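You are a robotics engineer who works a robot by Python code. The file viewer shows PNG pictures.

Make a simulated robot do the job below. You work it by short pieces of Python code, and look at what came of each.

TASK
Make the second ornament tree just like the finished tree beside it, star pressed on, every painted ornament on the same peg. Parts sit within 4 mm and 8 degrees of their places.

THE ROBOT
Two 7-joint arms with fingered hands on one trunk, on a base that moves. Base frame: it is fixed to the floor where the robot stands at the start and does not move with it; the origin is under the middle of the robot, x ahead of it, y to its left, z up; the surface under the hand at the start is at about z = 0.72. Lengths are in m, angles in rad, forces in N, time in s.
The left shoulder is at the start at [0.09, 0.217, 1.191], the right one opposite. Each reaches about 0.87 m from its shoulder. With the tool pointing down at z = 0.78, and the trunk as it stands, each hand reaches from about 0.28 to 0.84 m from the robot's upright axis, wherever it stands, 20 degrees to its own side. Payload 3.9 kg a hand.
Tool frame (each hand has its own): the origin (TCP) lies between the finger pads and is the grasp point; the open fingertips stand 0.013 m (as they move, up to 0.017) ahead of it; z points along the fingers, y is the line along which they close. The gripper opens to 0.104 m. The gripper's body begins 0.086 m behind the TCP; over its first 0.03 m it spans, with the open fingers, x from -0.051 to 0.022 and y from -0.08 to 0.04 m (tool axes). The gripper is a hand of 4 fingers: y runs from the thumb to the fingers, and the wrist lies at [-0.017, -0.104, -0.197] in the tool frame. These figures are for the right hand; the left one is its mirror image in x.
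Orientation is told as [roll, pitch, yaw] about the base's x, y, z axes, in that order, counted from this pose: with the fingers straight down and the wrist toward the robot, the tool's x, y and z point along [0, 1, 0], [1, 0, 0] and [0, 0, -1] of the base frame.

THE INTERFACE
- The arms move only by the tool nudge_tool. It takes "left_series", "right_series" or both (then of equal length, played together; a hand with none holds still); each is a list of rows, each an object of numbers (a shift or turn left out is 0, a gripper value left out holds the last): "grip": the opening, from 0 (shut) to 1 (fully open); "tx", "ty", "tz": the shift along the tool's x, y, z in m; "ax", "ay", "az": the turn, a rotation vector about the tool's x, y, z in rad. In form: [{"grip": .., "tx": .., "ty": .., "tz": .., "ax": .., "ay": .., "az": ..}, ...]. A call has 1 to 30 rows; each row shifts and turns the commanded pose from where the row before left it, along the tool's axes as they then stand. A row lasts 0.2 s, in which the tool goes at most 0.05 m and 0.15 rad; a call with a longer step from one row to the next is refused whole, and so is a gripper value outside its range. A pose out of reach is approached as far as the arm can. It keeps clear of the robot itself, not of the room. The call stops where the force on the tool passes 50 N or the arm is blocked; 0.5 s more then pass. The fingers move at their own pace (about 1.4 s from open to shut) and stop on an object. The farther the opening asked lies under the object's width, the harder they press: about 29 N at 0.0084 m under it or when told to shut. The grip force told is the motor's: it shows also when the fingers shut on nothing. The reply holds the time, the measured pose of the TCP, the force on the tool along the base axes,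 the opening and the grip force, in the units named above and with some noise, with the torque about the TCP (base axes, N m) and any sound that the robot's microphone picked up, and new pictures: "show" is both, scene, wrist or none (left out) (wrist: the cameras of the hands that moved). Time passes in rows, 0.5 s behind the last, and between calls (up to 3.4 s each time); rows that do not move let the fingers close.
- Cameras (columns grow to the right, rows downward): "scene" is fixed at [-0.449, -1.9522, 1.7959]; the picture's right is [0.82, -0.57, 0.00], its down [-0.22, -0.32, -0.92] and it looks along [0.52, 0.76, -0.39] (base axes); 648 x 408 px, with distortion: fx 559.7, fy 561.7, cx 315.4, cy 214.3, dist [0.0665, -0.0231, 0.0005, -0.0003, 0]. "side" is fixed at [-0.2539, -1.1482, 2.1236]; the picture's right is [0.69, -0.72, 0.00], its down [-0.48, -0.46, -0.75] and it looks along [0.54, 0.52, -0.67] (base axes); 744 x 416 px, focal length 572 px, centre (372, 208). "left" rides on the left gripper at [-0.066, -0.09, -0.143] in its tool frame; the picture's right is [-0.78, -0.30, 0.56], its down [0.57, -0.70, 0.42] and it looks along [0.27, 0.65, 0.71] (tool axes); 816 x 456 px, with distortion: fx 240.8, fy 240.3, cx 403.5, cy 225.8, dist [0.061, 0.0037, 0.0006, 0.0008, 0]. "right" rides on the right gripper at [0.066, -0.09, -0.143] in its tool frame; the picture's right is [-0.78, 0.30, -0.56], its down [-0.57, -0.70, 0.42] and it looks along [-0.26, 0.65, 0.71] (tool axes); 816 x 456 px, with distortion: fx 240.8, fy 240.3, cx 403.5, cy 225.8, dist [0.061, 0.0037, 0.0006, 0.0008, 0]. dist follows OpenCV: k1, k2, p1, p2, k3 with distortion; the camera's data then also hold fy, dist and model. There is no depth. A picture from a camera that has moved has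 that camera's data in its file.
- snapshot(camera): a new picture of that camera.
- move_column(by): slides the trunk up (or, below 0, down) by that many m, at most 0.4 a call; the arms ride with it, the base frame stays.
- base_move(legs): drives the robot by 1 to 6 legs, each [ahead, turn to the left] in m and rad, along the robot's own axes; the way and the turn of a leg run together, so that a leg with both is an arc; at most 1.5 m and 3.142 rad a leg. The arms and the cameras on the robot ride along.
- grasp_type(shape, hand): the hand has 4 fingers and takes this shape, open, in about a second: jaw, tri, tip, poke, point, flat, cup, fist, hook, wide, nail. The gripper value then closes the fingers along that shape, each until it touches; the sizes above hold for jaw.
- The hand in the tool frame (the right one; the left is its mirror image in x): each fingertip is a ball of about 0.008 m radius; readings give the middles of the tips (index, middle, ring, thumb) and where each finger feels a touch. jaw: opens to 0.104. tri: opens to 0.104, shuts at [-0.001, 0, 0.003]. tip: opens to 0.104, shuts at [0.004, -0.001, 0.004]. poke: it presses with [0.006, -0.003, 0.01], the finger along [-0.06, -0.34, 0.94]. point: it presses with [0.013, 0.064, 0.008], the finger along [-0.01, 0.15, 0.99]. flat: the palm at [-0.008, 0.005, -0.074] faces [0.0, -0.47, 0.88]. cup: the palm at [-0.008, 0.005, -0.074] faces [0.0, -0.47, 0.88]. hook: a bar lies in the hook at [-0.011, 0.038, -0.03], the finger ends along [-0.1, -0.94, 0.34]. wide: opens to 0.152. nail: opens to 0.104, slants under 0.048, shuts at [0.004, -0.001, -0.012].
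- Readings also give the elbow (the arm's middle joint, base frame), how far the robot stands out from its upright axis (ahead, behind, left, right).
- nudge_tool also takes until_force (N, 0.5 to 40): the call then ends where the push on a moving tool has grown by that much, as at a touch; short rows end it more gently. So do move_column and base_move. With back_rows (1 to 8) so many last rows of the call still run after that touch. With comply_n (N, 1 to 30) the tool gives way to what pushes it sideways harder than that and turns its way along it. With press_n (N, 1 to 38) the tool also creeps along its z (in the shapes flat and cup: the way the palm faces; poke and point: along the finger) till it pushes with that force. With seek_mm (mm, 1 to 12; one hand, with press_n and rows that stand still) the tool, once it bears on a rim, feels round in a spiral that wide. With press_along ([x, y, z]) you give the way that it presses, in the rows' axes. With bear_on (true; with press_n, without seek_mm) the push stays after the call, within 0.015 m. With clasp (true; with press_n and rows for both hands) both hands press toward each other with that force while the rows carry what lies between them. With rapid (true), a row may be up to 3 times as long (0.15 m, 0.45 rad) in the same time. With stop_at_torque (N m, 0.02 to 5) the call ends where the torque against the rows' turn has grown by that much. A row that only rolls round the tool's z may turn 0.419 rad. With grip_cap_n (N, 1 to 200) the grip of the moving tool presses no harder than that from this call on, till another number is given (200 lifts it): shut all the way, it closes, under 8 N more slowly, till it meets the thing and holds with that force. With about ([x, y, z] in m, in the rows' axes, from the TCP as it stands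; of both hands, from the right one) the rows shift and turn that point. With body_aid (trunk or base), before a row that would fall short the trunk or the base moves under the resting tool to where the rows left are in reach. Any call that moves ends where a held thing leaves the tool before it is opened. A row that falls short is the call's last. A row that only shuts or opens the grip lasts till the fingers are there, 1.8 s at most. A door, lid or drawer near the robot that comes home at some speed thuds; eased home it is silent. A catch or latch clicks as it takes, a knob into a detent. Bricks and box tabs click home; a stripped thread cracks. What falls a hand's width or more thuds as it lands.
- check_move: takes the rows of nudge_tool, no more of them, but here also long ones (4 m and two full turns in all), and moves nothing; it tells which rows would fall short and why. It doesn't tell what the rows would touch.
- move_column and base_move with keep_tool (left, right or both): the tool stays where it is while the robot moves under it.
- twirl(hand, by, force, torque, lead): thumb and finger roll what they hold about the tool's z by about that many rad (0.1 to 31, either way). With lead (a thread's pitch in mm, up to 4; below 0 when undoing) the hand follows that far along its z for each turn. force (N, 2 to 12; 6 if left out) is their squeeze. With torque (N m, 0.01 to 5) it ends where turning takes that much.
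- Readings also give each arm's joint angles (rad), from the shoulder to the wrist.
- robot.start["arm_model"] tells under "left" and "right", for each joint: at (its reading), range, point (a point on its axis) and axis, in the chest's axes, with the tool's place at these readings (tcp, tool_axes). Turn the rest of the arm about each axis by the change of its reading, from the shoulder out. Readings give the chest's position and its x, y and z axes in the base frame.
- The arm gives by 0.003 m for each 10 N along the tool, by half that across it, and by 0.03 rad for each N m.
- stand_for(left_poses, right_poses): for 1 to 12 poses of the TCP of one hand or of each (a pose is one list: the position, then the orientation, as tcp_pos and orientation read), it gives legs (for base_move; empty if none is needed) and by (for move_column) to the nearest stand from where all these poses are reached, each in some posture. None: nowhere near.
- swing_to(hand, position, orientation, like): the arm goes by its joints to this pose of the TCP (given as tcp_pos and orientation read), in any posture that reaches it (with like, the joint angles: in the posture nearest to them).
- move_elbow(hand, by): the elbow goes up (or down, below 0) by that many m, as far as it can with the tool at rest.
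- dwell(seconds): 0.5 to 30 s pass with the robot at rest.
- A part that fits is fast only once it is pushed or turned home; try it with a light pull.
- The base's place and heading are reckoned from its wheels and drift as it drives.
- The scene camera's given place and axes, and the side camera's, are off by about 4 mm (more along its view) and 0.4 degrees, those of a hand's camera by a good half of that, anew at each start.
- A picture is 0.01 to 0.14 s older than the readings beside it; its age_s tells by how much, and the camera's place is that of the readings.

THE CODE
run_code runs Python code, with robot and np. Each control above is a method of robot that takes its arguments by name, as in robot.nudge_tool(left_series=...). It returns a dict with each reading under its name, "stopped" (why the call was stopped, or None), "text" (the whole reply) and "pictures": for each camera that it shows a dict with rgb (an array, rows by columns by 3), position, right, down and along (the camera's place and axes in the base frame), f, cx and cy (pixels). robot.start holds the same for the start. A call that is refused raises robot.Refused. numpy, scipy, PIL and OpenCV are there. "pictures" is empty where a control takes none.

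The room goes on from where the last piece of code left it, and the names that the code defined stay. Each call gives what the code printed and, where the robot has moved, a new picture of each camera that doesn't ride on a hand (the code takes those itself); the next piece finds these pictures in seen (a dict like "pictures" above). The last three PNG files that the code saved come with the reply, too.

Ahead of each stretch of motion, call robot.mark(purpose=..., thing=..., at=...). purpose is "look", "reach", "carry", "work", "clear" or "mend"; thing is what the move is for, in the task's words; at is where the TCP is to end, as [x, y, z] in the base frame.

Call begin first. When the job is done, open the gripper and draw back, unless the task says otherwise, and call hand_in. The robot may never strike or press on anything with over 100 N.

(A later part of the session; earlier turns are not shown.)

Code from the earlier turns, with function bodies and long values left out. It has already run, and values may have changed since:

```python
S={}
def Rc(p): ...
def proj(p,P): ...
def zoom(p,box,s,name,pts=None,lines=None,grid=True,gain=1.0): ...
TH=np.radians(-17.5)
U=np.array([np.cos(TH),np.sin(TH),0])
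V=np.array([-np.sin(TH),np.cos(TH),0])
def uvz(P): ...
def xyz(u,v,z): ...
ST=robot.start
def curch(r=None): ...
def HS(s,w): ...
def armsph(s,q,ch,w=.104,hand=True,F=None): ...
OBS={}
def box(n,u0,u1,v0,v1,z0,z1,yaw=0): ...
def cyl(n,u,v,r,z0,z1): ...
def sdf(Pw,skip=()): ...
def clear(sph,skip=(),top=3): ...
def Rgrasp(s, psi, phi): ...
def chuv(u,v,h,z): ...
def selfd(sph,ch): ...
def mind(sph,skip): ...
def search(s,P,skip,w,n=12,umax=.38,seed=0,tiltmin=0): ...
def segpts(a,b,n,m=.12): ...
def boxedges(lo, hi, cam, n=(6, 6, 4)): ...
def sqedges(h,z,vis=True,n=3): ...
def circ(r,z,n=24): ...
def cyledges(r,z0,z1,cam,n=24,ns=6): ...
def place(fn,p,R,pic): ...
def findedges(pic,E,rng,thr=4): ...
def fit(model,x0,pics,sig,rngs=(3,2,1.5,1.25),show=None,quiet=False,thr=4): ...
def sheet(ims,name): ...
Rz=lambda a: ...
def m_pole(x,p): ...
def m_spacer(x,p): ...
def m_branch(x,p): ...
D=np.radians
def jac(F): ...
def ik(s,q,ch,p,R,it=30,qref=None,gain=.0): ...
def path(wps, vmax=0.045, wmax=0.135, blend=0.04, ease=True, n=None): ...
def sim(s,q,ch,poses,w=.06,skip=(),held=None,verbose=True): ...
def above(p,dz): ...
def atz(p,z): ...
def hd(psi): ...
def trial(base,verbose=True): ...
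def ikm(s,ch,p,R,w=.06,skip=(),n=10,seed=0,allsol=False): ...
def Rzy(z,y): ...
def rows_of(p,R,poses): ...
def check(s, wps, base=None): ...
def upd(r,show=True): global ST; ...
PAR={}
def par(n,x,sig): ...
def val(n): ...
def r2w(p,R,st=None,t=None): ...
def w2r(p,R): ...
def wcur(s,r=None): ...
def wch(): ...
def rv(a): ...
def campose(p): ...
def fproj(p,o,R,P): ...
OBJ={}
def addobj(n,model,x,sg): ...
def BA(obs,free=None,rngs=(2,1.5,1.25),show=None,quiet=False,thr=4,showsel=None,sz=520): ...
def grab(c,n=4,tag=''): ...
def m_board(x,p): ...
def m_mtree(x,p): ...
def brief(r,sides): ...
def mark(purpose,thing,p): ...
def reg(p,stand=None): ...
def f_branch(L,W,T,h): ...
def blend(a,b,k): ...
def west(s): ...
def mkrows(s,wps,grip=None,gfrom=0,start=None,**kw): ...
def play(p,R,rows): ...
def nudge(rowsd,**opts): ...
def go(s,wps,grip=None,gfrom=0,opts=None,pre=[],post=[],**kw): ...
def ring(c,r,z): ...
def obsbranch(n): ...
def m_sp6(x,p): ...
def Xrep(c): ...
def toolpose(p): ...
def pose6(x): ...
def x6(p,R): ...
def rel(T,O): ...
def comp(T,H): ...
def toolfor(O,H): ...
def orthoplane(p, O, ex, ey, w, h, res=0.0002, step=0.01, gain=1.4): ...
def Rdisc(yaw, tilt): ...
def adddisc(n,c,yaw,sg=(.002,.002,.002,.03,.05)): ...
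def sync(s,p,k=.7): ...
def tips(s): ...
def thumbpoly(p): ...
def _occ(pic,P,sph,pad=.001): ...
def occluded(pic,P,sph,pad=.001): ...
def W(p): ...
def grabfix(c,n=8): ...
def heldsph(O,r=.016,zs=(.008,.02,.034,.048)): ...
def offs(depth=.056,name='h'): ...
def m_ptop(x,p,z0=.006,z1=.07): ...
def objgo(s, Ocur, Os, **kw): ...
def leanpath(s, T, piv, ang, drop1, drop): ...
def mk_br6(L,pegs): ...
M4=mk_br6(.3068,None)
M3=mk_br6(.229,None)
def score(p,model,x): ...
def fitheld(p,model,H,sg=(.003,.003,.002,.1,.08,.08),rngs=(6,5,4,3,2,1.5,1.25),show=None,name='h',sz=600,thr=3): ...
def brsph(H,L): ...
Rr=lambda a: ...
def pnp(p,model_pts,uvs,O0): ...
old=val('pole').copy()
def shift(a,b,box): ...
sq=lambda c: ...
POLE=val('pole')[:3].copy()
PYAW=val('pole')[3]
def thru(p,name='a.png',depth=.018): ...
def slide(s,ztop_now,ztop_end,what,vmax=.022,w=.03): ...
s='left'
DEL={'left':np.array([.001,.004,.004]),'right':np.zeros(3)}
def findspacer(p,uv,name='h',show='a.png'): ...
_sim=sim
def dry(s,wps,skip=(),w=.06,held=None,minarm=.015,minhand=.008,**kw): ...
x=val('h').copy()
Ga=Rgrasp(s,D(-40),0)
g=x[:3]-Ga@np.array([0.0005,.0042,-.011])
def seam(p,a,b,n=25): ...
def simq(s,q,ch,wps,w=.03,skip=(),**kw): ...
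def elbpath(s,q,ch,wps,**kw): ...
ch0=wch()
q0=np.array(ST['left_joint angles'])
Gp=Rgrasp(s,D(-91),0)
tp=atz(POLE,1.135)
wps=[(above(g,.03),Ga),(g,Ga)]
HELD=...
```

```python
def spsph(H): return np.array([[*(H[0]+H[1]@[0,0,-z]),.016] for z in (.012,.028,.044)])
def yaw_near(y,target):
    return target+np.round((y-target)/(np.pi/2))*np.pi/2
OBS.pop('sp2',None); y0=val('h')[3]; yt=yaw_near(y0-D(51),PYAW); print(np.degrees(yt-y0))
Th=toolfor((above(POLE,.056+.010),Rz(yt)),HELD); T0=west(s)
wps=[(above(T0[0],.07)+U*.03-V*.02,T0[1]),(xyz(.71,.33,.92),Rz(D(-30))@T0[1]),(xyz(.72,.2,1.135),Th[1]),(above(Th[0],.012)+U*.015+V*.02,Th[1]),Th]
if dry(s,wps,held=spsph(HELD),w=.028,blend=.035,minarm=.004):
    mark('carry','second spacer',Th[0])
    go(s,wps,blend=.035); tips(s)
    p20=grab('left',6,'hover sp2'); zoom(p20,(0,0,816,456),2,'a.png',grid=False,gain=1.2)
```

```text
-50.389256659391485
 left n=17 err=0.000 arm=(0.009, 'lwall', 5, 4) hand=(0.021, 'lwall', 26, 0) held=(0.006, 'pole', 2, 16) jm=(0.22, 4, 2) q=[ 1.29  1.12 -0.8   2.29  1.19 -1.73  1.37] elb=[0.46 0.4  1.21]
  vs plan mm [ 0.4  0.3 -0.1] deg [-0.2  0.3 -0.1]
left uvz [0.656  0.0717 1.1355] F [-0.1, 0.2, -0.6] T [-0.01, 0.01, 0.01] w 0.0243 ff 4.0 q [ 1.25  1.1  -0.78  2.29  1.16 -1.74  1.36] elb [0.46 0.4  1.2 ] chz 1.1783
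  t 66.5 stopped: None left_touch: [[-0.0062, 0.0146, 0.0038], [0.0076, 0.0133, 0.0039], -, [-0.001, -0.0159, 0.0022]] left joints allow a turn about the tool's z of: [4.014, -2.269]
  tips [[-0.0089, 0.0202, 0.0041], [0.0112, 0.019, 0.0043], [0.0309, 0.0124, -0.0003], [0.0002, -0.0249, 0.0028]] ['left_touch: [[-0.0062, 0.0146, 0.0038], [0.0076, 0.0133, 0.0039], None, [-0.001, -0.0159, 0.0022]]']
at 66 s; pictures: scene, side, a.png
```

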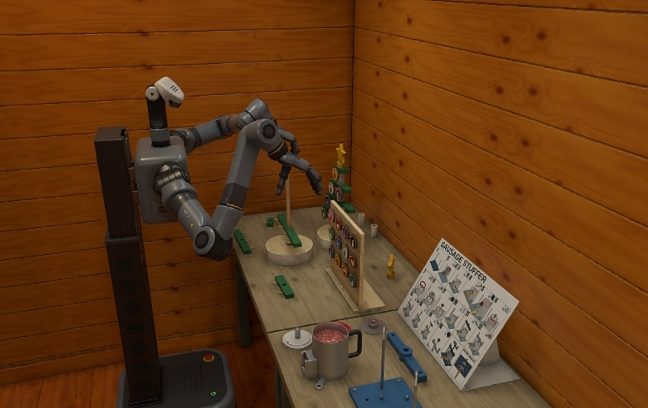

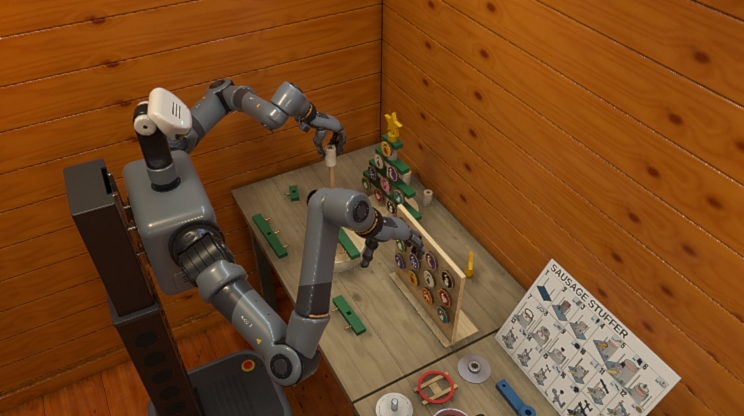

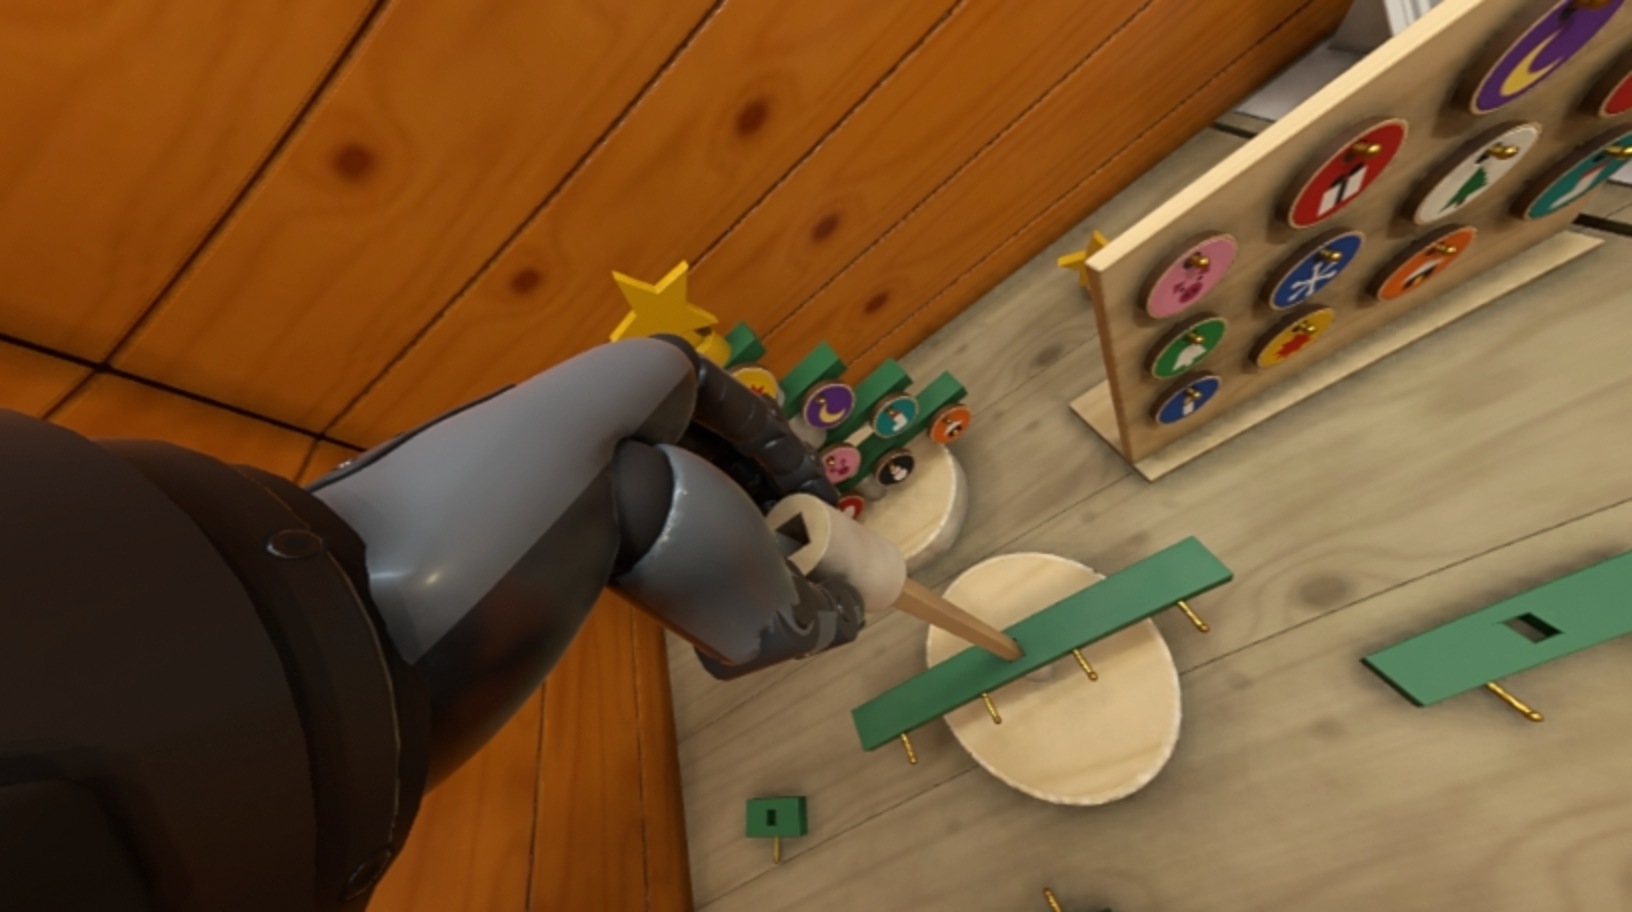

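```python
STATIC=['rack','mtree','m_sun','m_moon','m_sock','m_house','m_snowman','m_bell','m_heart','m_flake','m_pig','m_tree','b1','b2','b3']
def visible(p,n,minn=12):
    w=W(p); E=OBJ[n][1](w); uv=proj(w,E[:,:3]); ok=(E[:,6]>0)&(uv[:,0]>2)&(uv[:,0]<813)&(uv[:,1]>2)&(uv[:,1]<453)&((E[:,:3]-w['position'])@w['along']>.03)
    Q=(E[:,:3]-w['position'])@Rc(w).T; ok&=np.hypot(Q[:,0],Q[:,1])<2.1*Q[:,2]
    if ok.sum()<minn: return False
    return (ok&~occluded(w,E[:,:3],w.get('occ'))).sum()>=minn
def locate(p,names=None,free=('j',),rngs=(3,2,1.5),quiet=True,**kw):
    L=[(p,n) for n in (names or STATIC) if visible(p,n)]; BA(L,free=list(free),rngs=rngs,quiet=quiet,**kw); print(' located by',[n for _,n in L],'jitter',(val(p['id'])*1000).round(1)); return L
def poleshift():
    sc=grabfix('scene'); print(' scene: pole shift mm',(shift(S['scene']['rgb'],sc['rgb'],(280,198,296,208))[0]*4.4).round(2)); return sc
sc=poleshift(); STACK=.8394
Oc=comp(toolpose(p20),HELD); p20['extra']=[heldsph(Oc,.019,(.03,.05))]
locate(p20)
addobj('t4',M4,[*atz(POLE,.8394),PYAW,0,0],[.002,.002,.001,.05,.02,.02]); BA([(p20,'t4')],free=['t4'],rngs=(3,2,1.5)); print('t4 - pole',uvz(val('t4')[:3]-POLE)*1000,np.degrees(val('t4')[3:]))
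addobj('pole2',lambda x,p:m_pole(np.r_[x[:2],old[2],x[2],old[4],old[2]-STACK],p),[*old[:2],old[3]],[.002,.002,.03])
BA([(p20,'pole2')],free=['pole2'],rngs=(3,2,1.5)); print('pole moved',uvz(np.r_[val('pole2')[:2]-old[:2],0])*1000)
locate(p20,STATIC+['polel','ptop'])
p20['extra']=[]; HELD=fitheld(p20,m_sp6,HELD,rngs=(4,3,2,1.5,1.25)); offs()
def sidecheck(p,model,name='h',show='a.png'):
    ps=grabfix('side'); PAR[ps['id']]['s'][:]=[1e-6]*3+[.001,.001,1e-6]; s_=p['cam']; a,R=toolpose(p); H=HS(s_,float(ST[s_+'_width']))
    q=np.array(ST['right_joint angles']); other=armsph('right' if s_=='left' else 'left',np.array(ST[('right' if s_=='left' else 'left')+'_joint angles']),wch())
    ps['occ']=np.vstack([np.c_[(H[:,:3]+DEL[s_])@R.T+a,H[:,3]],other]); ps2=dict(ps); ps2['occ']=np.vstack([ps['occ'],heldsph(pose6(val(name)),.017,(.045,))])
    BA([(ps2,'ptop')],free=['j'],rngs=(1.5,1.25),quiet=True); BA([(p,name),(ps,name)],free=[name],rngs=(1.5,1.25),show=show,quiet=True)
sidecheck(p20,m_sp6); offs()
```

```text
scene: pole shift mm -0.14
 located by ['rack', 'mtree', 'm_moon', 'm_sock', 'm_house', 'm_snowman', 'm_heart', 'm_pig', 'b1', 'b2'] jitter [ 1.1 -1.5 -1.2  0.2  1.1  1.7]
t4 [ 0.6515 -0.1304  0.8402 -0.3169  0.0001 -0.0115] sd [0.0001 0.0003 0.0006 0.0015 0.0077 0.0071]
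j29:t4:194:0.20
t4 - pole [   0.718    -0.4191 -241.0938] [-18.1581   0.0056  -0.657 ]
pole2 [ 0.6535 -0.1295 -0.3729] sd [0.0003 0.0001 0.0125]
j29:pole2:83:0.09
pole moved [2.3721 1.1011 0.    ]
 located by ['rack', 'mtree', 'm_moon', 'm_sock', 'm_house', 'm_snowman', 'm_heart', 'm_pig', 'b1', 'b2', 'polel', 'ptop'] jitter [ 1.  -0.9 -1.5 -0.7  1.4  2.2]
 held: yaw,tilts deg [-19.2  -2.1   1.8] pos [ 0.6506 -0.1299  1.148 ] in tool mm [  0.7   2.9 -11.5]
 hole mouth - pole top, uvz mm [-1.3 -2.6 10.8] yaw diff 0.2 tilt [-2.1  1.8]
 hole mouth - pole top, uvz mm [-0.9 -2.2  9.8] yaw diff 0.5 tilt [-1.9  2. ]
at 66 s; pictures: a.png
```

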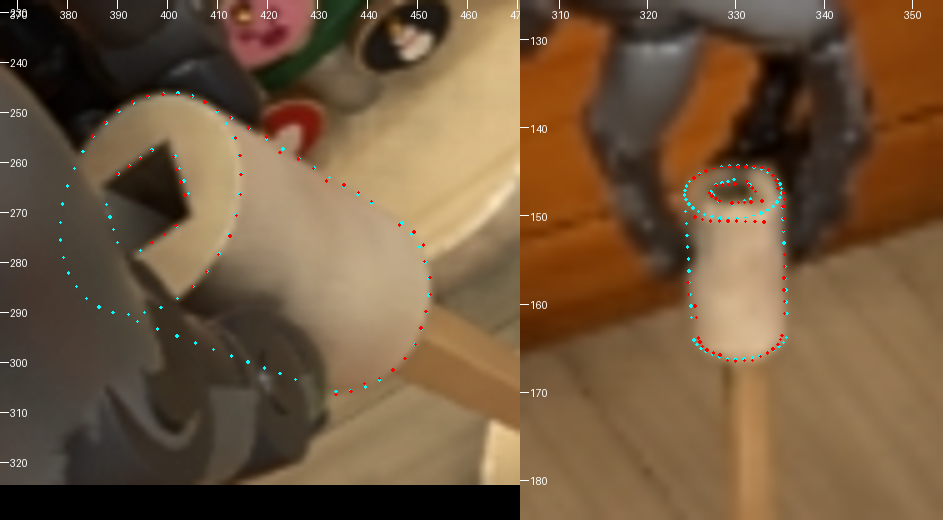

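```python
sync('left',p20); Oc=pose6(val('h')); Rt=Rz(yaw_near(val('h')[3],PYAW))
objgo(s,Oc,[(above(POLE,.056+.006),Rt)],n=3,grip=.185,opts=dict(grip_cap_n=7)); tips(s)
def hoverfit(s,model,depth,ex,side=True,show='a.png'):
    global HELD
    p=grab(s,6,'hover'); Oc=comp(toolpose(p),HELD); p['extra']=[ex(Oc)]
    locate(p,STATIC+['polel','ptop']); p['extra']=[]
    HELD=fitheld(p,model,HELD,rngs=(4,3,2,1.5,1.25),show=None if side else show); offs(depth)
    if side: sidecheck(p,model,show=show); offs(depth); HELD=rel(toolpose(p),pose6(val('h')))
    sync(s,p); return p
STATIC.append('t4')
exsp=lambda O:heldsph(O,.019,(.03,.05))
p21=hoverfit(s,m_sp6,.056,exsp)
```

```text
vs plan mm [ 0.5 -1.1 -0.5] deg [ 0.   0.1 -0.1]
left uvz [0.6567 0.0704 1.1319] F [0.3, -0.6, -0.2] T [-0.01, -0.02, -0.01] w 0.0237 ff 7.0 q [ 1.26  1.09 -0.82  2.3   1.13 -1.76  1.35] elb [0.46 0.4  1.2 ] chz 1.1783
  t 67.4 stopped: None left_touch: [[-0.0068, 0.0148, 0.004], [0.0085, 0.0139, 0.0036], -, [0.0, -0.0158, 0.0027]] left joints allow a turn about the tool's z of: [4.014, -2.269]
  tips [[-0.0089, 0.0202, 0.0041], [0.0112, 0.019, 0.0043], [0.0309, 0.0124, -0.0003], [0.0, -0.0216, 0.003]] ['left_touch: [[-0.0068, 0.0148, 0.004], [0.0085, 0.0139, 0.0036], None, [0.0, -0.0158, 0.0027]]']
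 located by ['rack', 'mtree', 'm_moon', 'm_sock', 'm_house', 'm_snowman', 'm_heart', 'm_pig', 'b1', 'b2', 't4', 'polel', 'ptop'] jitter [ 0.3 -0.9 -1.1  0.8  0.5  0.7]
 held: yaw,tilts deg [-19.1   0.4  -0.5] pos [ 0.65   -0.1309  1.1451] in tool mm [  0.6   3.4 -11.9]
 hole mouth - pole top, uvz mm [-0.2 -0.8  7.8] yaw diff 0.2 tilt [ 0.4 -0.5]
 hole mouth - pole top, uvz mm [ 0.1 -0.4  7. ] yaw diff 0.4 tilt [ 0.6 -0.3]
at 67 s; pictures: scene, side, a.png
```

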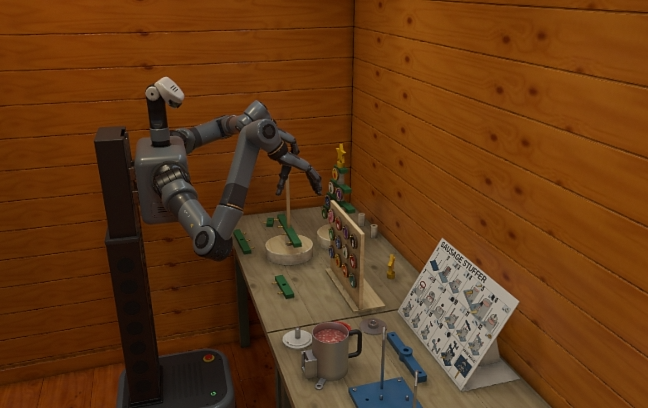

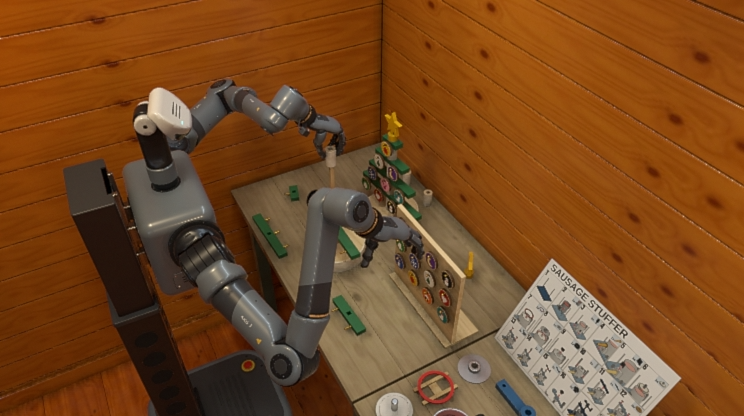

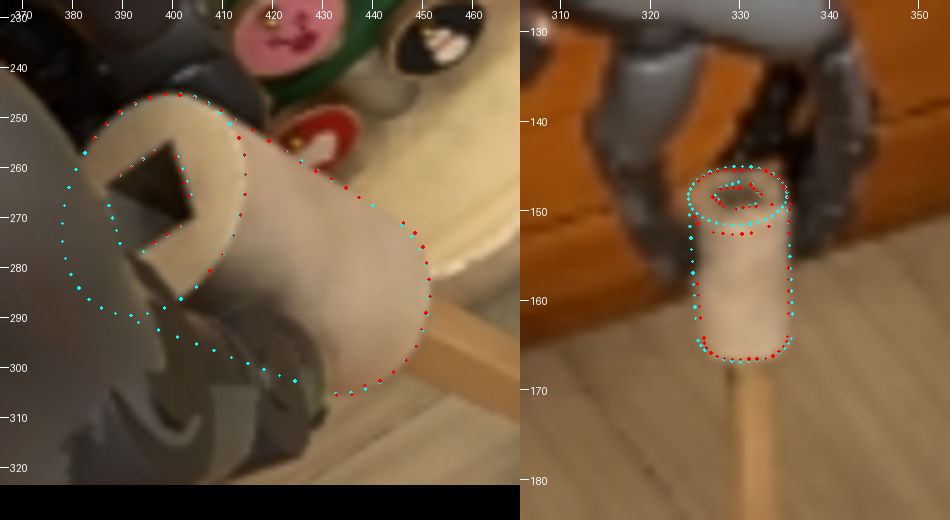

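```python
def leanpath(s,T,piv,ang,drop1,drop,dy=.001):
    p,R=T; c=p+R@piv; out=[]
    for f in (.25,.5,.75,1):
        R2=rv(R[:,1]*ang*f)@R; out.append((above(c,-drop1*f)-R2@piv+R[:,1]*dy*f*f,R2))
    out.append((above(c,-drop)-R2@piv+R[:,1]*dy,R2)); return out
Oc=pose6(val('h')); Rt=Rz(yaw_near(val('h')[3],PYAW))
mark('carry','second spacer',atz(POLE,.885))
r=objgo(s,Oc,[(above(POLE,.056+.003),Rt),(above(POLE,.056-.022),Rt)],vmax=.005,blend=.002,opts=dict(until_force=2.5))
p22=grab('left',3,'in sp2'); H2=fitheld(p22,m_sp6,HELD,rngs=(3,2,1.5)); offs()
if not r['stopped'] and abs(H2[0][2]-HELD[0][2])<.003:
    drop=val('h')[2]-(.8394+.056)-.003
    wps=leanpath(s,west(s),np.array([.0005,0,.0075]),D(-34),.035,drop)
    if dry(s,wps,vmax=.025,wmax=.1,blend=.008,w=.026,skip=('pole',)):
        go(s,wps,vmax=.025,wmax=.1,blend=.008); tips(s)
        p23=grab('left',4,'down sp2'); zoom(p23,(280,100,680,420),3,'a.png',gain=1.3)
```

```text
vs plan mm [-0.3  1.5  0.1] deg [ 0.  -0.4 -0.1]
left uvz [0.6558 0.0732 1.1039] F [1.2, -1.8, -0.5] T [-0.04, -0.04, 0.04] w 0.0239 ff 6.5 q [ 1.19  1.11 -0.84  2.34  1.05 -1.7   1.36] elb [0.45 0.41 1.19] chz 1.1783
  t 69.8 stopped: stopped in row 8 (left hand): the force on the tool changed by as much as was asked; the commanded pose now lies on the row's line, as far along as the tool got left_touch: [[-0.0074, 0.0153, 0.0033], [0.0082, 0.0138, 0.0032], -, [-0.0011, -0.015, 0.0026]] left joints allow a turn about the tool's z of: [4.189, -2.269] stopped in row 8 (left hand): the force on the tool changed by as much as was asked; the commanded pose now lies on the row's line, as far along as the tool got
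 held: yaw,tilts deg [-19.2  -1.   -1.1] pos [ 0.651  -0.128   1.1156] in tool mm [  0.4   3.1 -12.3]
 hole mouth - pole top, uvz mm [  0.7   1.2 -21.7] yaw diff 0.2 tilt [-1.  -1.1]
at 70 s; pictures: scene, side
```

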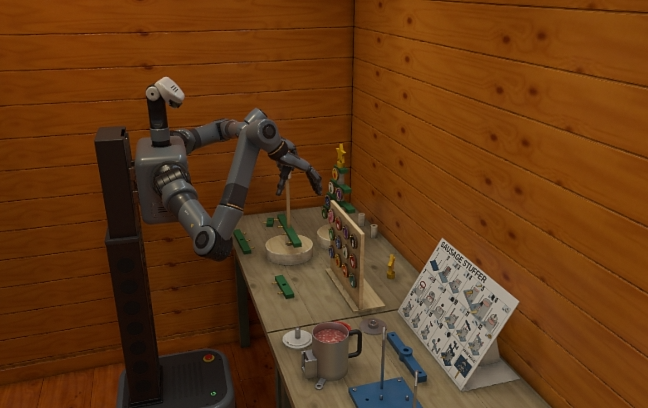

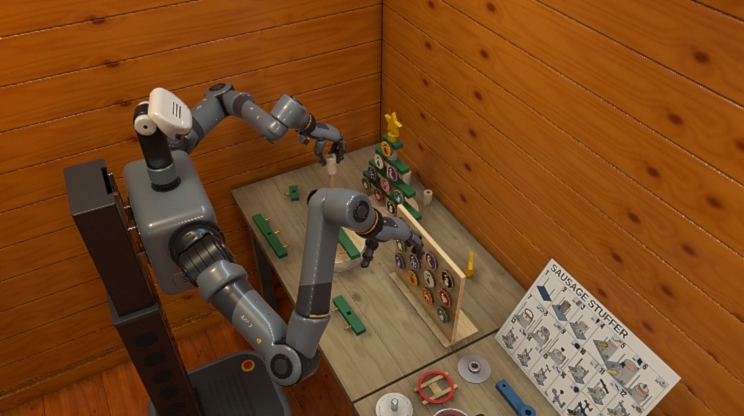

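```python
drop=val('h')[2]-(.8394+.056)-.003
wps=[(p-V*.0005,R) for p,R in leanpath(s,west(s),np.array([.0005,0,.0075]),D(-34),.04,drop)]
if dry(s,wps,vmax=.025,wmax=.1,blend=.008,w=.026,skip=('pole',)):
    go(s,wps,vmax=.025,wmax=.1,blend=.008); tips(s)
    p23=grab('left',4,'down sp2'); zoom(p23,(280,100,680,420),3,'a.png',gain=1.3)
```

```text
left n=15 err=0.000 arm=(0.034, 'lwall', 5, 6) hand=(0.015, 't4', 31, 14) held=(9,) jm=(0.08, 4, 5) q=[ 0.31  1.11 -0.78  2.25  0.5  -0.78  1.43] elb=[0.32 0.46 1.05]
  vs plan mm [-1.5 -1.5  0.3] deg [-0.  -0.1  0.2]
left uvz [0.6554 0.0755 0.8861] F [2.3, -1.3, 1.3] T [0.01, 0.0, 0.05] w 0.0246 ff 6.9 q [ 0.32  1.13 -0.79  2.26  0.49 -0.77  1.46] elb [0.32 0.46 1.05] chz 1.1785
  t 73.2 stopped: None left_touch: [[-0.0073, 0.0161, 0.0037], [0.0072, 0.0138, 0.0084], -, [-0.0008, -0.0153, 0.0033]] left joints allow a turn about the tool's z of: [0.698, -1.92]
  tips [[-0.0083, 0.0206, 0.0035], [0.011, 0.0182, 0.0024], [0.0309, 0.0124, -0.0003], [0.0, -0.0216, 0.003]] ['left_touch: [[-0.0073, 0.0161, 0.0037], [0.0072, 0.0138, 0.0084], None, [-0.0008, -0.0153, 0.0033]]']
at 73 s; pictures: scene, side, a.png
```

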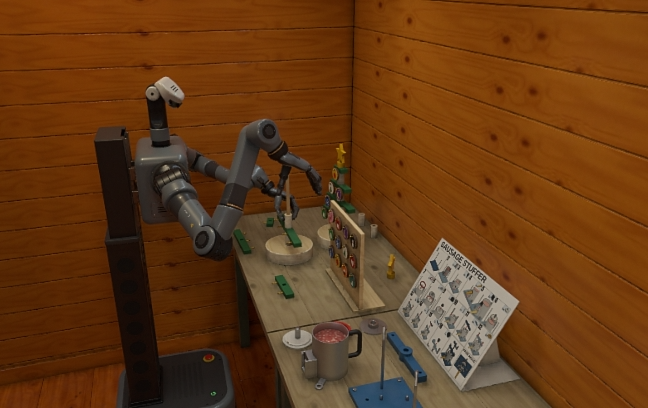

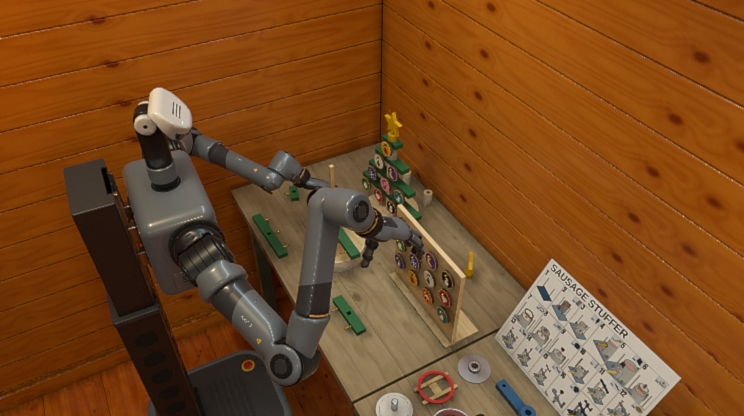

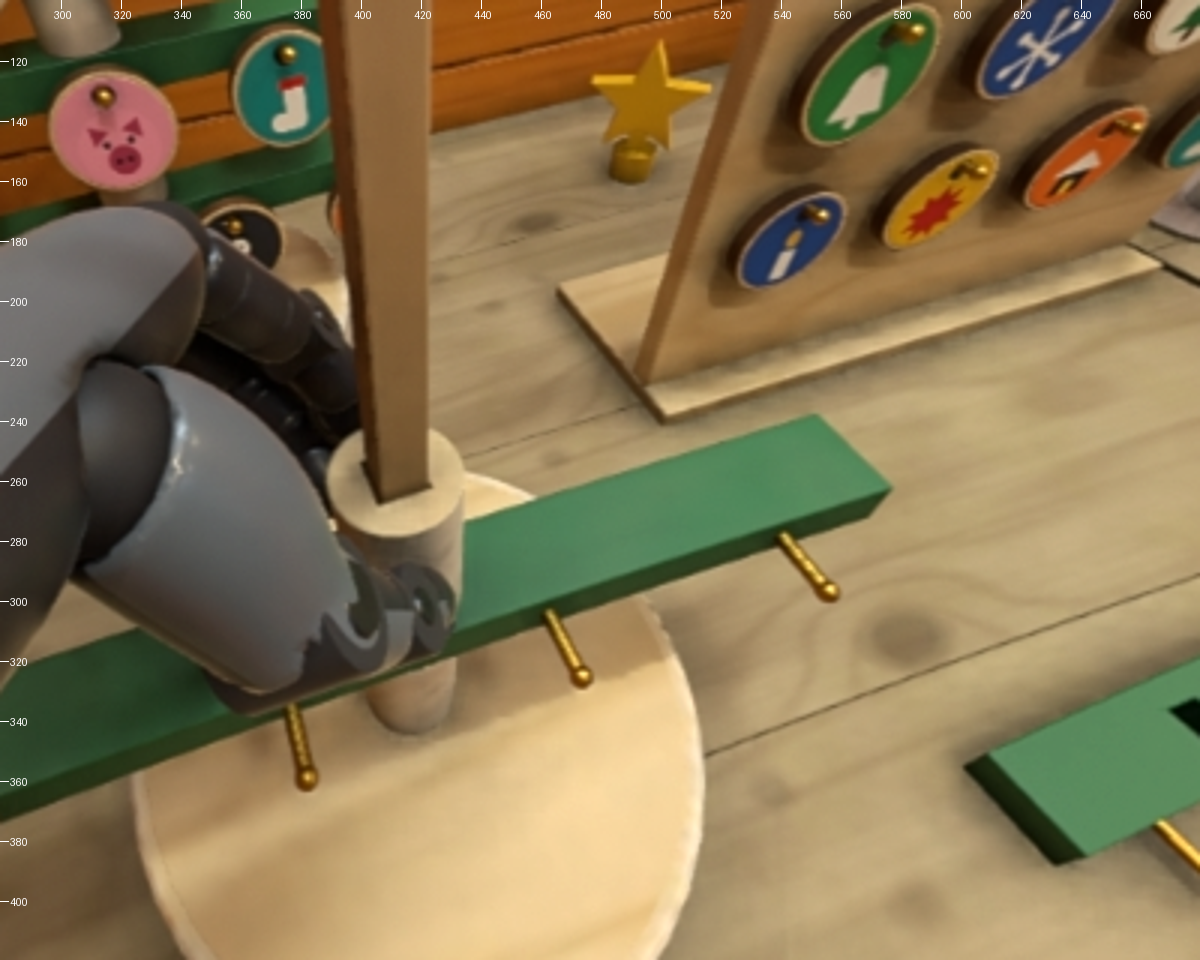

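```python
cyl('stack',.66,.072,.017,.767,.896)
xb=val('b3'); a3=np.degrees(xb[3]-TH); print(a3)
T0=west(s); q0=np.array(ST['left_joint angles']); ch0=wch()
Gz=lambda a:Rgrasp('left',D(a),0)
def plan3(kind):
    if kind in 'AD':
        sg=1 if kind=='A' else -1; a=a3+90 if kind=='A' else a3-270; g=atz(xb,.7345)-hd(D(a))*.045; t=atz(POLE,1.11)+V*.045; mid=-90+sg*90
        w1=[(T0[0]+V*.06+[0,0,.03],T0[1]),(xyz(.60,.27,.92),Gz(-90+sg*30)),(xyz(.54,.25,.86),Gz(mid)),(above(g,.07),Gz(a-sg*10)),(g,Gz(a))]
        w2=[(above(g,.2),Gz(a)),(xyz(.55,.22,1.11),Gz(a-sg*20)),(xyz(.62,.2,1.125),Gz(mid)),(above(t,.015),Gz(-90)),(t,Gz(-90))]; e=(atz(t,.914),Gz(-90))
    else:
        sg=-1 if kind=='B' else 1; a=a3-90; g=atz(xb,.7345)-hd(D(a))*.045; t=atz(POLE,1.11)-V*.045; mid=-90+sg*90
        w1=[(T0[0]+V*.06+[0,0,.03],T0[1]),(xyz(.56,.27,.89),Gz(-90)),(above(g,.07),Gz(a)),(g,Gz(a))]
        w2=[(above(g,.2),Gz(a+sg*10)),(xyz(.58,.24,1.11),Gz(a+sg*60)),(xyz(.62,.15,1.125),Gz(mid+sg*20)),(above(t,.015),Gz(-90+sg*180)),(t,Gz(-90+sg*180))]; e=(atz(t,.914),Gz(-90+sg*180))
    return w1,w2,e
for kind in 'ADBC':
    w1,w2,e=plan3(kind); print('==',kind)
    for dz in (0,.15):
        ch=(ch0[0]+[0,0,dz],ch0[1]); q=q0 if dz==0 else ik(s,q0,ch,*T0,it=60)[0]
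        q=simq(s,q,ch,[T0]+w1,skip=('b3',)); q=simq(s,q,ch,[w1[-1]]+w2,skip=('b3',)); simq(s,q,ch,[w2[-1],e],skip=('b3',))
    r=robot.check_move(left_series=rows_of(*T0,w1+w2+[e])); print(r['text'].split('\n')[0][:400])
```

```text
2.5543858833819115
== A
 left n=29 err=0.259 arm=(0.008, 'lwall', 5, 5) hand=(0.001, 'stack', 7, 0) held=(9,) self=0.078 jm=(0.0, 3, 26) q=[ 1.91  0.38 -2.57  1.8   2.86 -0.77  3.  ] elb=[0.52 0.18 1.28]
 left n=32 err=0.194 arm=(0.022, 'pole', 13, 2) hand=(0.027, 'pole', 47, 3) held=(9,) self=0.064 jm=(0.0, 3, 0) q=[ 2.48  1.39 -2.23  2.38  1.39 -0.98  1.48] elb=[0.34 0.4  1.39]
 left n=6 err=0.000 arm=(0.057, 'pole', 12, 5) hand=(0.012, 'pole', 10, 3) held=(9,) self=0.144 jm=(0.1, 4, 1) q=[ 1.88  1.22 -2.25  2.33  0.62 -0.9   1.95] elb=[0.43 0.4  1.31]
 left n=29 err=0.033 arm=(0.028, 'pole', 11, 24) hand=(0.001, 'stack', 7, 0) held=(9,) self=-0.046 jm=(0.0, 2, 24) q=[ 0.24 -0.4   0.51  1.16 -0.6  -1.85  3.  ] elb=[0.3  0.11 1.07]
 left n=32 err=0.274 arm=(0.049, 'pole', 11, 0) hand=(0.035, 'pole', 7, 31) held=(9,) self=-0.047 jm=(0.0, 2, 0) q=[ 0.27 -0.11 -0.28  2.16 -0.27 -1.81  0.26] elb=[0.32 0.17 1.06]
 left n=6 err=0.000 arm=(0.065, 'pole', 13, 5) hand=(0.012, 'pole', 10, 3) held=(9,) self=0.001 jm=(0.27, 6, 0) q=[-0.07 -0.03 -0.37  1.88 -0.28 -1.22  0.38] elb=[0.22 0.2  1.04]
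left hand would fall short: row 4, 5, 6, 7, 8 (row 4: joint 6, 7 at its end (1 is at the shoulder); short by 0.089 m and 1.379 rad; another posture of the arm reaches the last pose; with body_aid the robot looks for a place from which the rows are in reach)
== D
 left n=28 err=0.000 arm=(0.008, 'lwall', 5, 3) hand=(0.001, 'stack', 7, 0) held=(9,) self=0.164 jm=(0.08, 4, 6) q=[ 0.6   1.04 -1.1   1.99  1.58 -1.63 -2.07] elb=[0.38 0.43 1.06]
 left n=31 err=0.000 arm=(0.035, 'lwall', 5, 21) hand=(0.035, 'pole', 7, 30) held=(9,) self=0.167 jm=(0.13, 4, 26) q=[ 1.72  1.47 -1.4   2.38  1.29 -1.3   1.4 ] elb=[0.38 0.44 1.3 ]
 left n=6 err=0.000 arm=(0.059, 'pole', 12, 5) hand=(0.012, 'pole', 10, 3) held=(9,) self=0.168 jm=(0.09, 4, 1) q=[ 1.35  1.31 -1.68  2.34  0.63 -1.12  1.69] elb=[0.42 0.44 1.22]
 left n=28 err=0.000 arm=(0.009, 'lwall', 5, 7) hand=(0.001, 'stack', 7, 0) held=(9,) self=0.126 jm=(0.1, 3, 11) q=[ 1.11  0.65 -2.25  1.13 -0.82  0.99  0.35] elb=[0.48 0.32 1.23]
 left n=31 err=0.396 arm=(0.048, 'lwall', 5, 19) hand=(0.035, 'pole', 7, 30) held=(9,) self=0.052 jm=(0.0, 1, 25) q=[ 2.    1.29 -2.23  2.38  0.78 -0.91  1.84] elb=[0.41 0.4  1.48]
 left n=6 err=0.000 arm=(0.056, 'pole', 12, 5) hand=(0.012, 'pole', 10, 3) held=(9,) self=0.150 jm=(0.16, 4, 0) q=[ 1.47  0.98 -2.24  2.02  0.25 -0.87  2.19] elb=[0.48 0.37 1.35]
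every row is in reach
== B
 left n=12 err=0.006 arm=(0.003, 'lwall', 5, 9) hand=(-0.0, 'stack', 7, 0) held=(9,) self=0.144 jm=(0.0, 4, 5) q=[-0.46  1.43 -0.67  2.27 -0.28 -0.73  1.63] elb=[0.17 0.5  1.13]
 left n=29 err=0.236 arm=(0.004, 'lwall', 5, 0) hand=(0.038, 'pole', 31, 19) held=(9,) self=0.128 jm=(0.0, 1, 21) q=[-1.15  2.57  1.52  1.25  2.62 -1.91 -2.12] elb=[0.39 0.38 1.33]
 left n=6 err=0.285 arm=(0.129, 'lwall', 5, 4) hand=(0.086, 'pole', 26, 4) held=(9,) self=0.130 jm=(0.0, 1, 0) q=[-1.15  2.57  1.22  1.41  2.6  -1.49 -2.32] elb=[0.4  0.38 1.32]
 left n=12 err=0.000 arm=(0.016, 'lwall', 5, 6) hand=(-0.0, 'stack', 7, 0) held=(9,) self=0.159 jm=(0.34, 4, 5) q=[-0.31  0.99 -0.84  1.71 -0.55 -0.53  1.66] elb=[0.16 0.45 1.16]
 left n=29 err=0.000 arm=(0.003, 'lwall', 5, 4) hand=(0.033, 'pole', 44, 24) held=(9,) self=0.112 jm=(0.16, 4, 4) q=[ 1.66  0.58 -1.82  1.   -0.74  1.76  0.65] elb=[0.52 0.24 1.38]
 left n=6 err=0.000 arm=(0.035, 'pole', 9, 5) hand=(0.012, 'pole', 10, 3) held=(9,) self=0.091 jm=(0.28, 6, 0) q=[ 1.35  0.27 -1.96  0.58 -0.79  1.6   0.43] elb=[0.51 0.19 1.26]
left hand would fall short: row 3, 5, 6, 7, 8, 9, 10 (row 3: the arm would meet the robot's body; short by 0.083 m and 0.035 rad; another posture of the arm reaches the last pose; with body_aid the robot looks for a place from which the rows are in reach)
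== C
 left n=12 err=0.006 arm=(0.003, 'lwall', 5, 9) hand=(-0.0, 'stack', 7, 0) held=(9,) self=0.144 jm=(0.0, 4, 5) q=[-0.46  1.43 -0.67  2.27 -0.28 -0.73  1.63] elb=[0.17 0.5  1.13]
 left n=29 err=0.206 arm=(0.003, 'lwall', 5, 1) hand=(0.033, 'pole', 44, 21) held=(9,) self=0.042 jm=(0.0, 4, 2) q=[ 2.28  0.26 -2.42  0.88  2.86 -2.01  3.  ] elb=[0.46 0.12 1.37]
 left n=6 err=0.186 arm=(0.067, 'pole', 9, 5) hand=(-0.017, 'pole', 16, 5) held=(9,) self=0.049 jm=(0.0, 5, 0) q=[ 2.    0.18 -2.43  0.98  2.86 -1.65  3.  ] elb=[0.5  0.12 1.28]
 left n=12 err=0.000 arm=(0.016, 'lwall', 5, 6) hand=(-0.0, 'stack', 7, 0) held=(9,) self=0.159 jm=(0.34, 4, 5) q=[-0.31  0.99 -0.84  1.71 -0.55 -0.53  1.66] elb=[0.16 0.45 1.16]
 left n=29 err=0.185 arm=(0.005, 'lwall', 5, 5) hand=(0.033, 'pole', 44, 21) held=(9,) self=0.043 jm=(0.0, 4, 5) q=[ 2.09  0.21 -2.42  1.    2.86 -1.73  3.  ] elb=[0.49 0.12 1.46]
 left n=6 err=0.184 arm=(0.074, 'mo3', 12, 5) hand=(-0.017, 'pole', 1, 5) held=(9,) self=0.064 jm=(0.0, 5, 0) q=[ 1.64  0.03 -2.45  0.71  2.86 -1.51  3.  ] elb=[0.51 0.11 1.32]
left hand would fall short: row 3, 5, 6, 7, 8, 9, 10 (row 3: the arm would meet the robot's body; short by 0.083 m and 0.035 rad; another posture of the arm reaches the last pose; with body_aid the robot looks for a place from which the rows are in reach)
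at 73 s; pictures: scene, side
```

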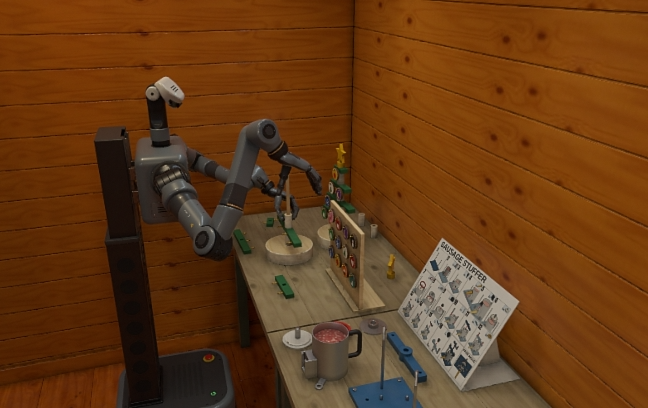

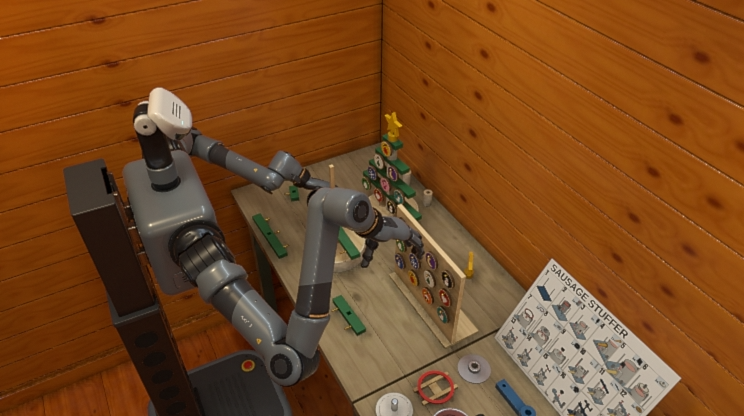

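```python
a=a3-270; Gb=Gz(a); g=atz(xb,.7345)-hd(D(a))*.045; pre=above(g,.05)
T1=(above(T0[0],-.0025),T0[1])
wps=[(T1[0]+V*.06+[0,0,.035],T0[1]),(xyz(.67,.26,.93),Gz(-125)),(xyz(.60,.26,.87),Gz(-200)),(above(pre,.02)+V*.01,Gz(a+10)),(pre,Gb)]
if dry(s,wps,w=.054,blend=.03,wmax=.145,skip=('stack',),minarm=.01):
    go(s,[T1],n=1,post=[dict(grip=.52)])
    mark('reach','three-peg branch',pre)
    go(s,wps,blend=.03,wmax=.145)
    p24=grab('left',6,'pre b3'); zoom(p24,(0,0,816,456),2,'a.png',grid=False,gain=1.3)
```

```text
left n=26 err=0.000 arm=(0.012, 'lwall', 5, 3) hand=(0.016, 't4', 31, 16) held=(9,) jm=(0.21, 4, 1) q=[ 0.66  1.13 -1.06  2.1   1.7  -1.67 -2.01] elb=[0.38 0.44 1.09]
  vs plan mm [-0.8  1.2 -0. ] deg [-0.   0.   0.1]
left uvz [0.6556 0.0776 0.8834] F [-1.2, -0.7, 0.5] T [-0.01, 0.0, -0.01] w 0.0542 ff 0.2 q [ 0.32  1.12 -0.8   2.25  0.48 -0.76  1.45] elb [0.32 0.46 1.05] chz 1.1785
  t 74.9 stopped: None left joints allow a turn about the tool's z of: [0.698, -1.92]
  vs plan mm [-1.6 -0.4 -1.3] deg [-0.1  0.3  0. ]
left uvz [0.4873 0.1985 0.7832] F [0.3, -0.6, -0.6] T [-0.01, -0.02, -0.01] w 0.0544 ff 0.1 q [ 0.62  1.12 -1.02  2.1   1.68 -1.69 -2.01] elb [0.38 0.45 1.08] chz 1.1802
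  t 80.5 stopped: None left joints allow a turn about the tool's z of: [2.094, -1.92]
at 80 s; pictures: scene, side, a.png
```

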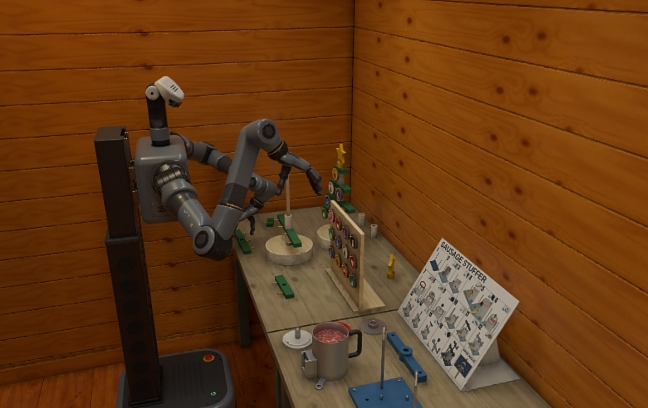

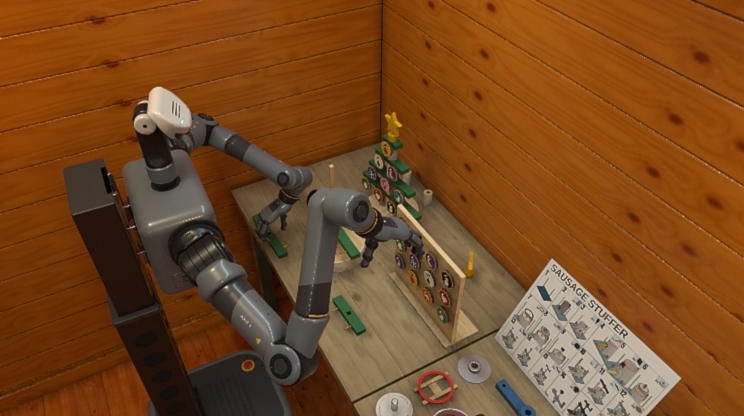

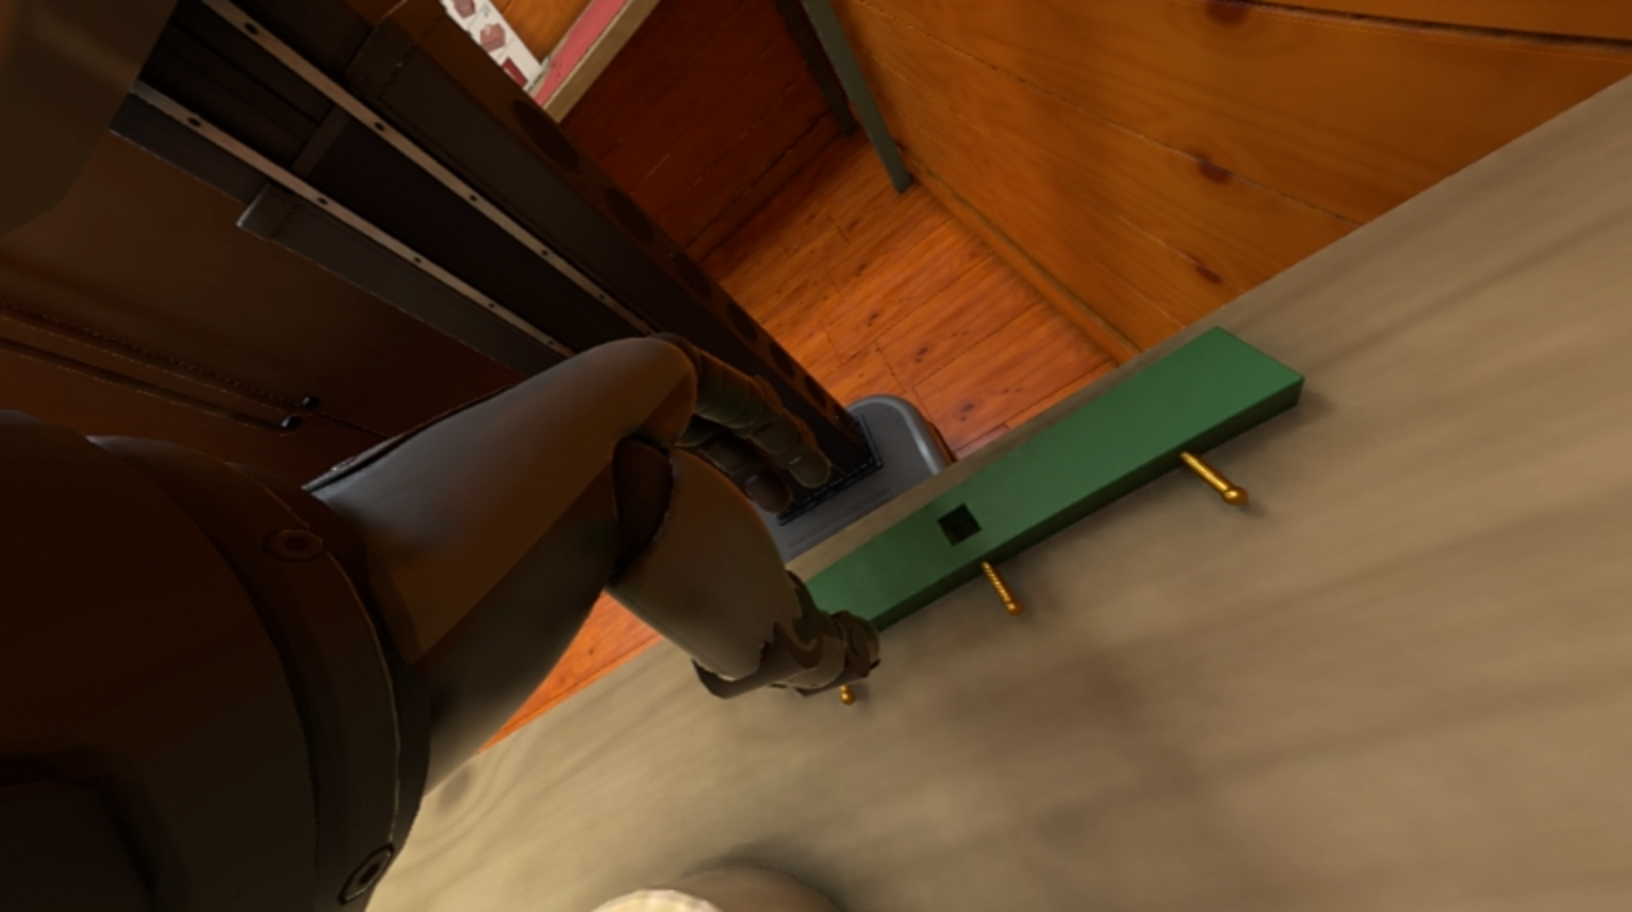

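```python
def findbranch(p,model,x0,show='a.png'):
    addobj('h',model,[*x0[:4],0,0],[.004,.004,.002,.03,.003,.003]); BA([(p,'h')],free=['h'],rngs=(7,6,5,4,3,2,1.5,1.25),quiet=True,thr=2.5,show=show,sz=900)
    x=val('h').copy(); print('branch vs map mm',(uvz(x[:3]-x0[:3])*1000).round(1),'yaw',np.degrees(x[3]-x0[3]).round(2)); return x
x=findbranch(p24,M3,np.r_[xb[:3],xb[3]+np.pi]); sync('left',p24,1.)
Hb=(np.array([-.045,.002,.001]),np.c_[[0,1.,0],[1.,0,0],[0,0,-1.]])
Tg=toolfor((x[:3],Rz(x[3])),Hb); print(uvz(Tg[0]),uvz(Tg[0]-west(s)[0]))
if dry(s,[Tg],vmax=.02,skip=('b3',),w=.054) and np.linalg.norm(x[:3]-xb[:3])<.012:
    mark('reach','three-peg branch',Tg[0])
    go(s,[Tg],vmax=.02,post=[dict(grip=0.),{}],opts=dict(grip_cap_n=29)); tips(s)
    p25=grab('left',4,'held b3'); HELD=fitheld(p25,M3,Hb,show='b.png',sz=900)
```

```text
branch vs map mm [-3.  -2.7 -0.1] yaw -0.26
[0.4876 0.1962 0.7351] [-0.002  -0.002  -0.0495]
 left n=5 err=0.000 arm=(0.035, 't4', 12, 4) hand=(0.043, 't4', 46, 4) held=(9,) jm=(0.32, 6, 0) q=[ 0.59  1.04 -1.1   1.99  1.58 -1.63 -2.06] elb=[0.38 0.43 1.06]
  vs plan mm [-1.6  0.5  0.6] deg [ 0.2 -0.2  0.3]
left uvz [0.486  0.1967 0.7357] F [0.0, 0.8, 1.4] T [0.05, 0.01, -0.02] w 0.0207 ff 28.9 q [ 0.59  1.06 -1.09  2.03  1.58 -1.64 -2.04] elb [0.37 0.44 1.05] chz 1.1726
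  t 83.8 stopped: None left_mean force: [0.08, -0.03, 0.23] left_touch: [[-0.0075, 0.0136, 0.0037], [0.0111, 0.0139, 0.0036], [0.0309, 0.013, -0.0005], [-0.0002, -0.018, 0.0027]] right_mean force: [0.0, 0.08, -0.32] left joints allow a turn about the tool's z of: [2.269, -4.189]
  tips [[-0.0078, 0.0168, 0.0041], [0.0109, 0.0189, 0.0037], [0.0301, 0.0183, 0.0004], [-0.0001, -0.0244, 0.0025]] ['left_touch: [[-0.0075, 0.0136, 0.0037], [0.0111, 0.0139, 0.0036], [0.0309, 0.013, -0.0005], [-0.0002, -0.018, 0.0027]]']
 held: yaw,tilts deg [166.    0.2  -0.5] pos [0.5337 0.0842 0.7352] in tool mm [-44.6   2.3   1.5]
at 84 s; pictures: scene, side, a.png, b.png
```

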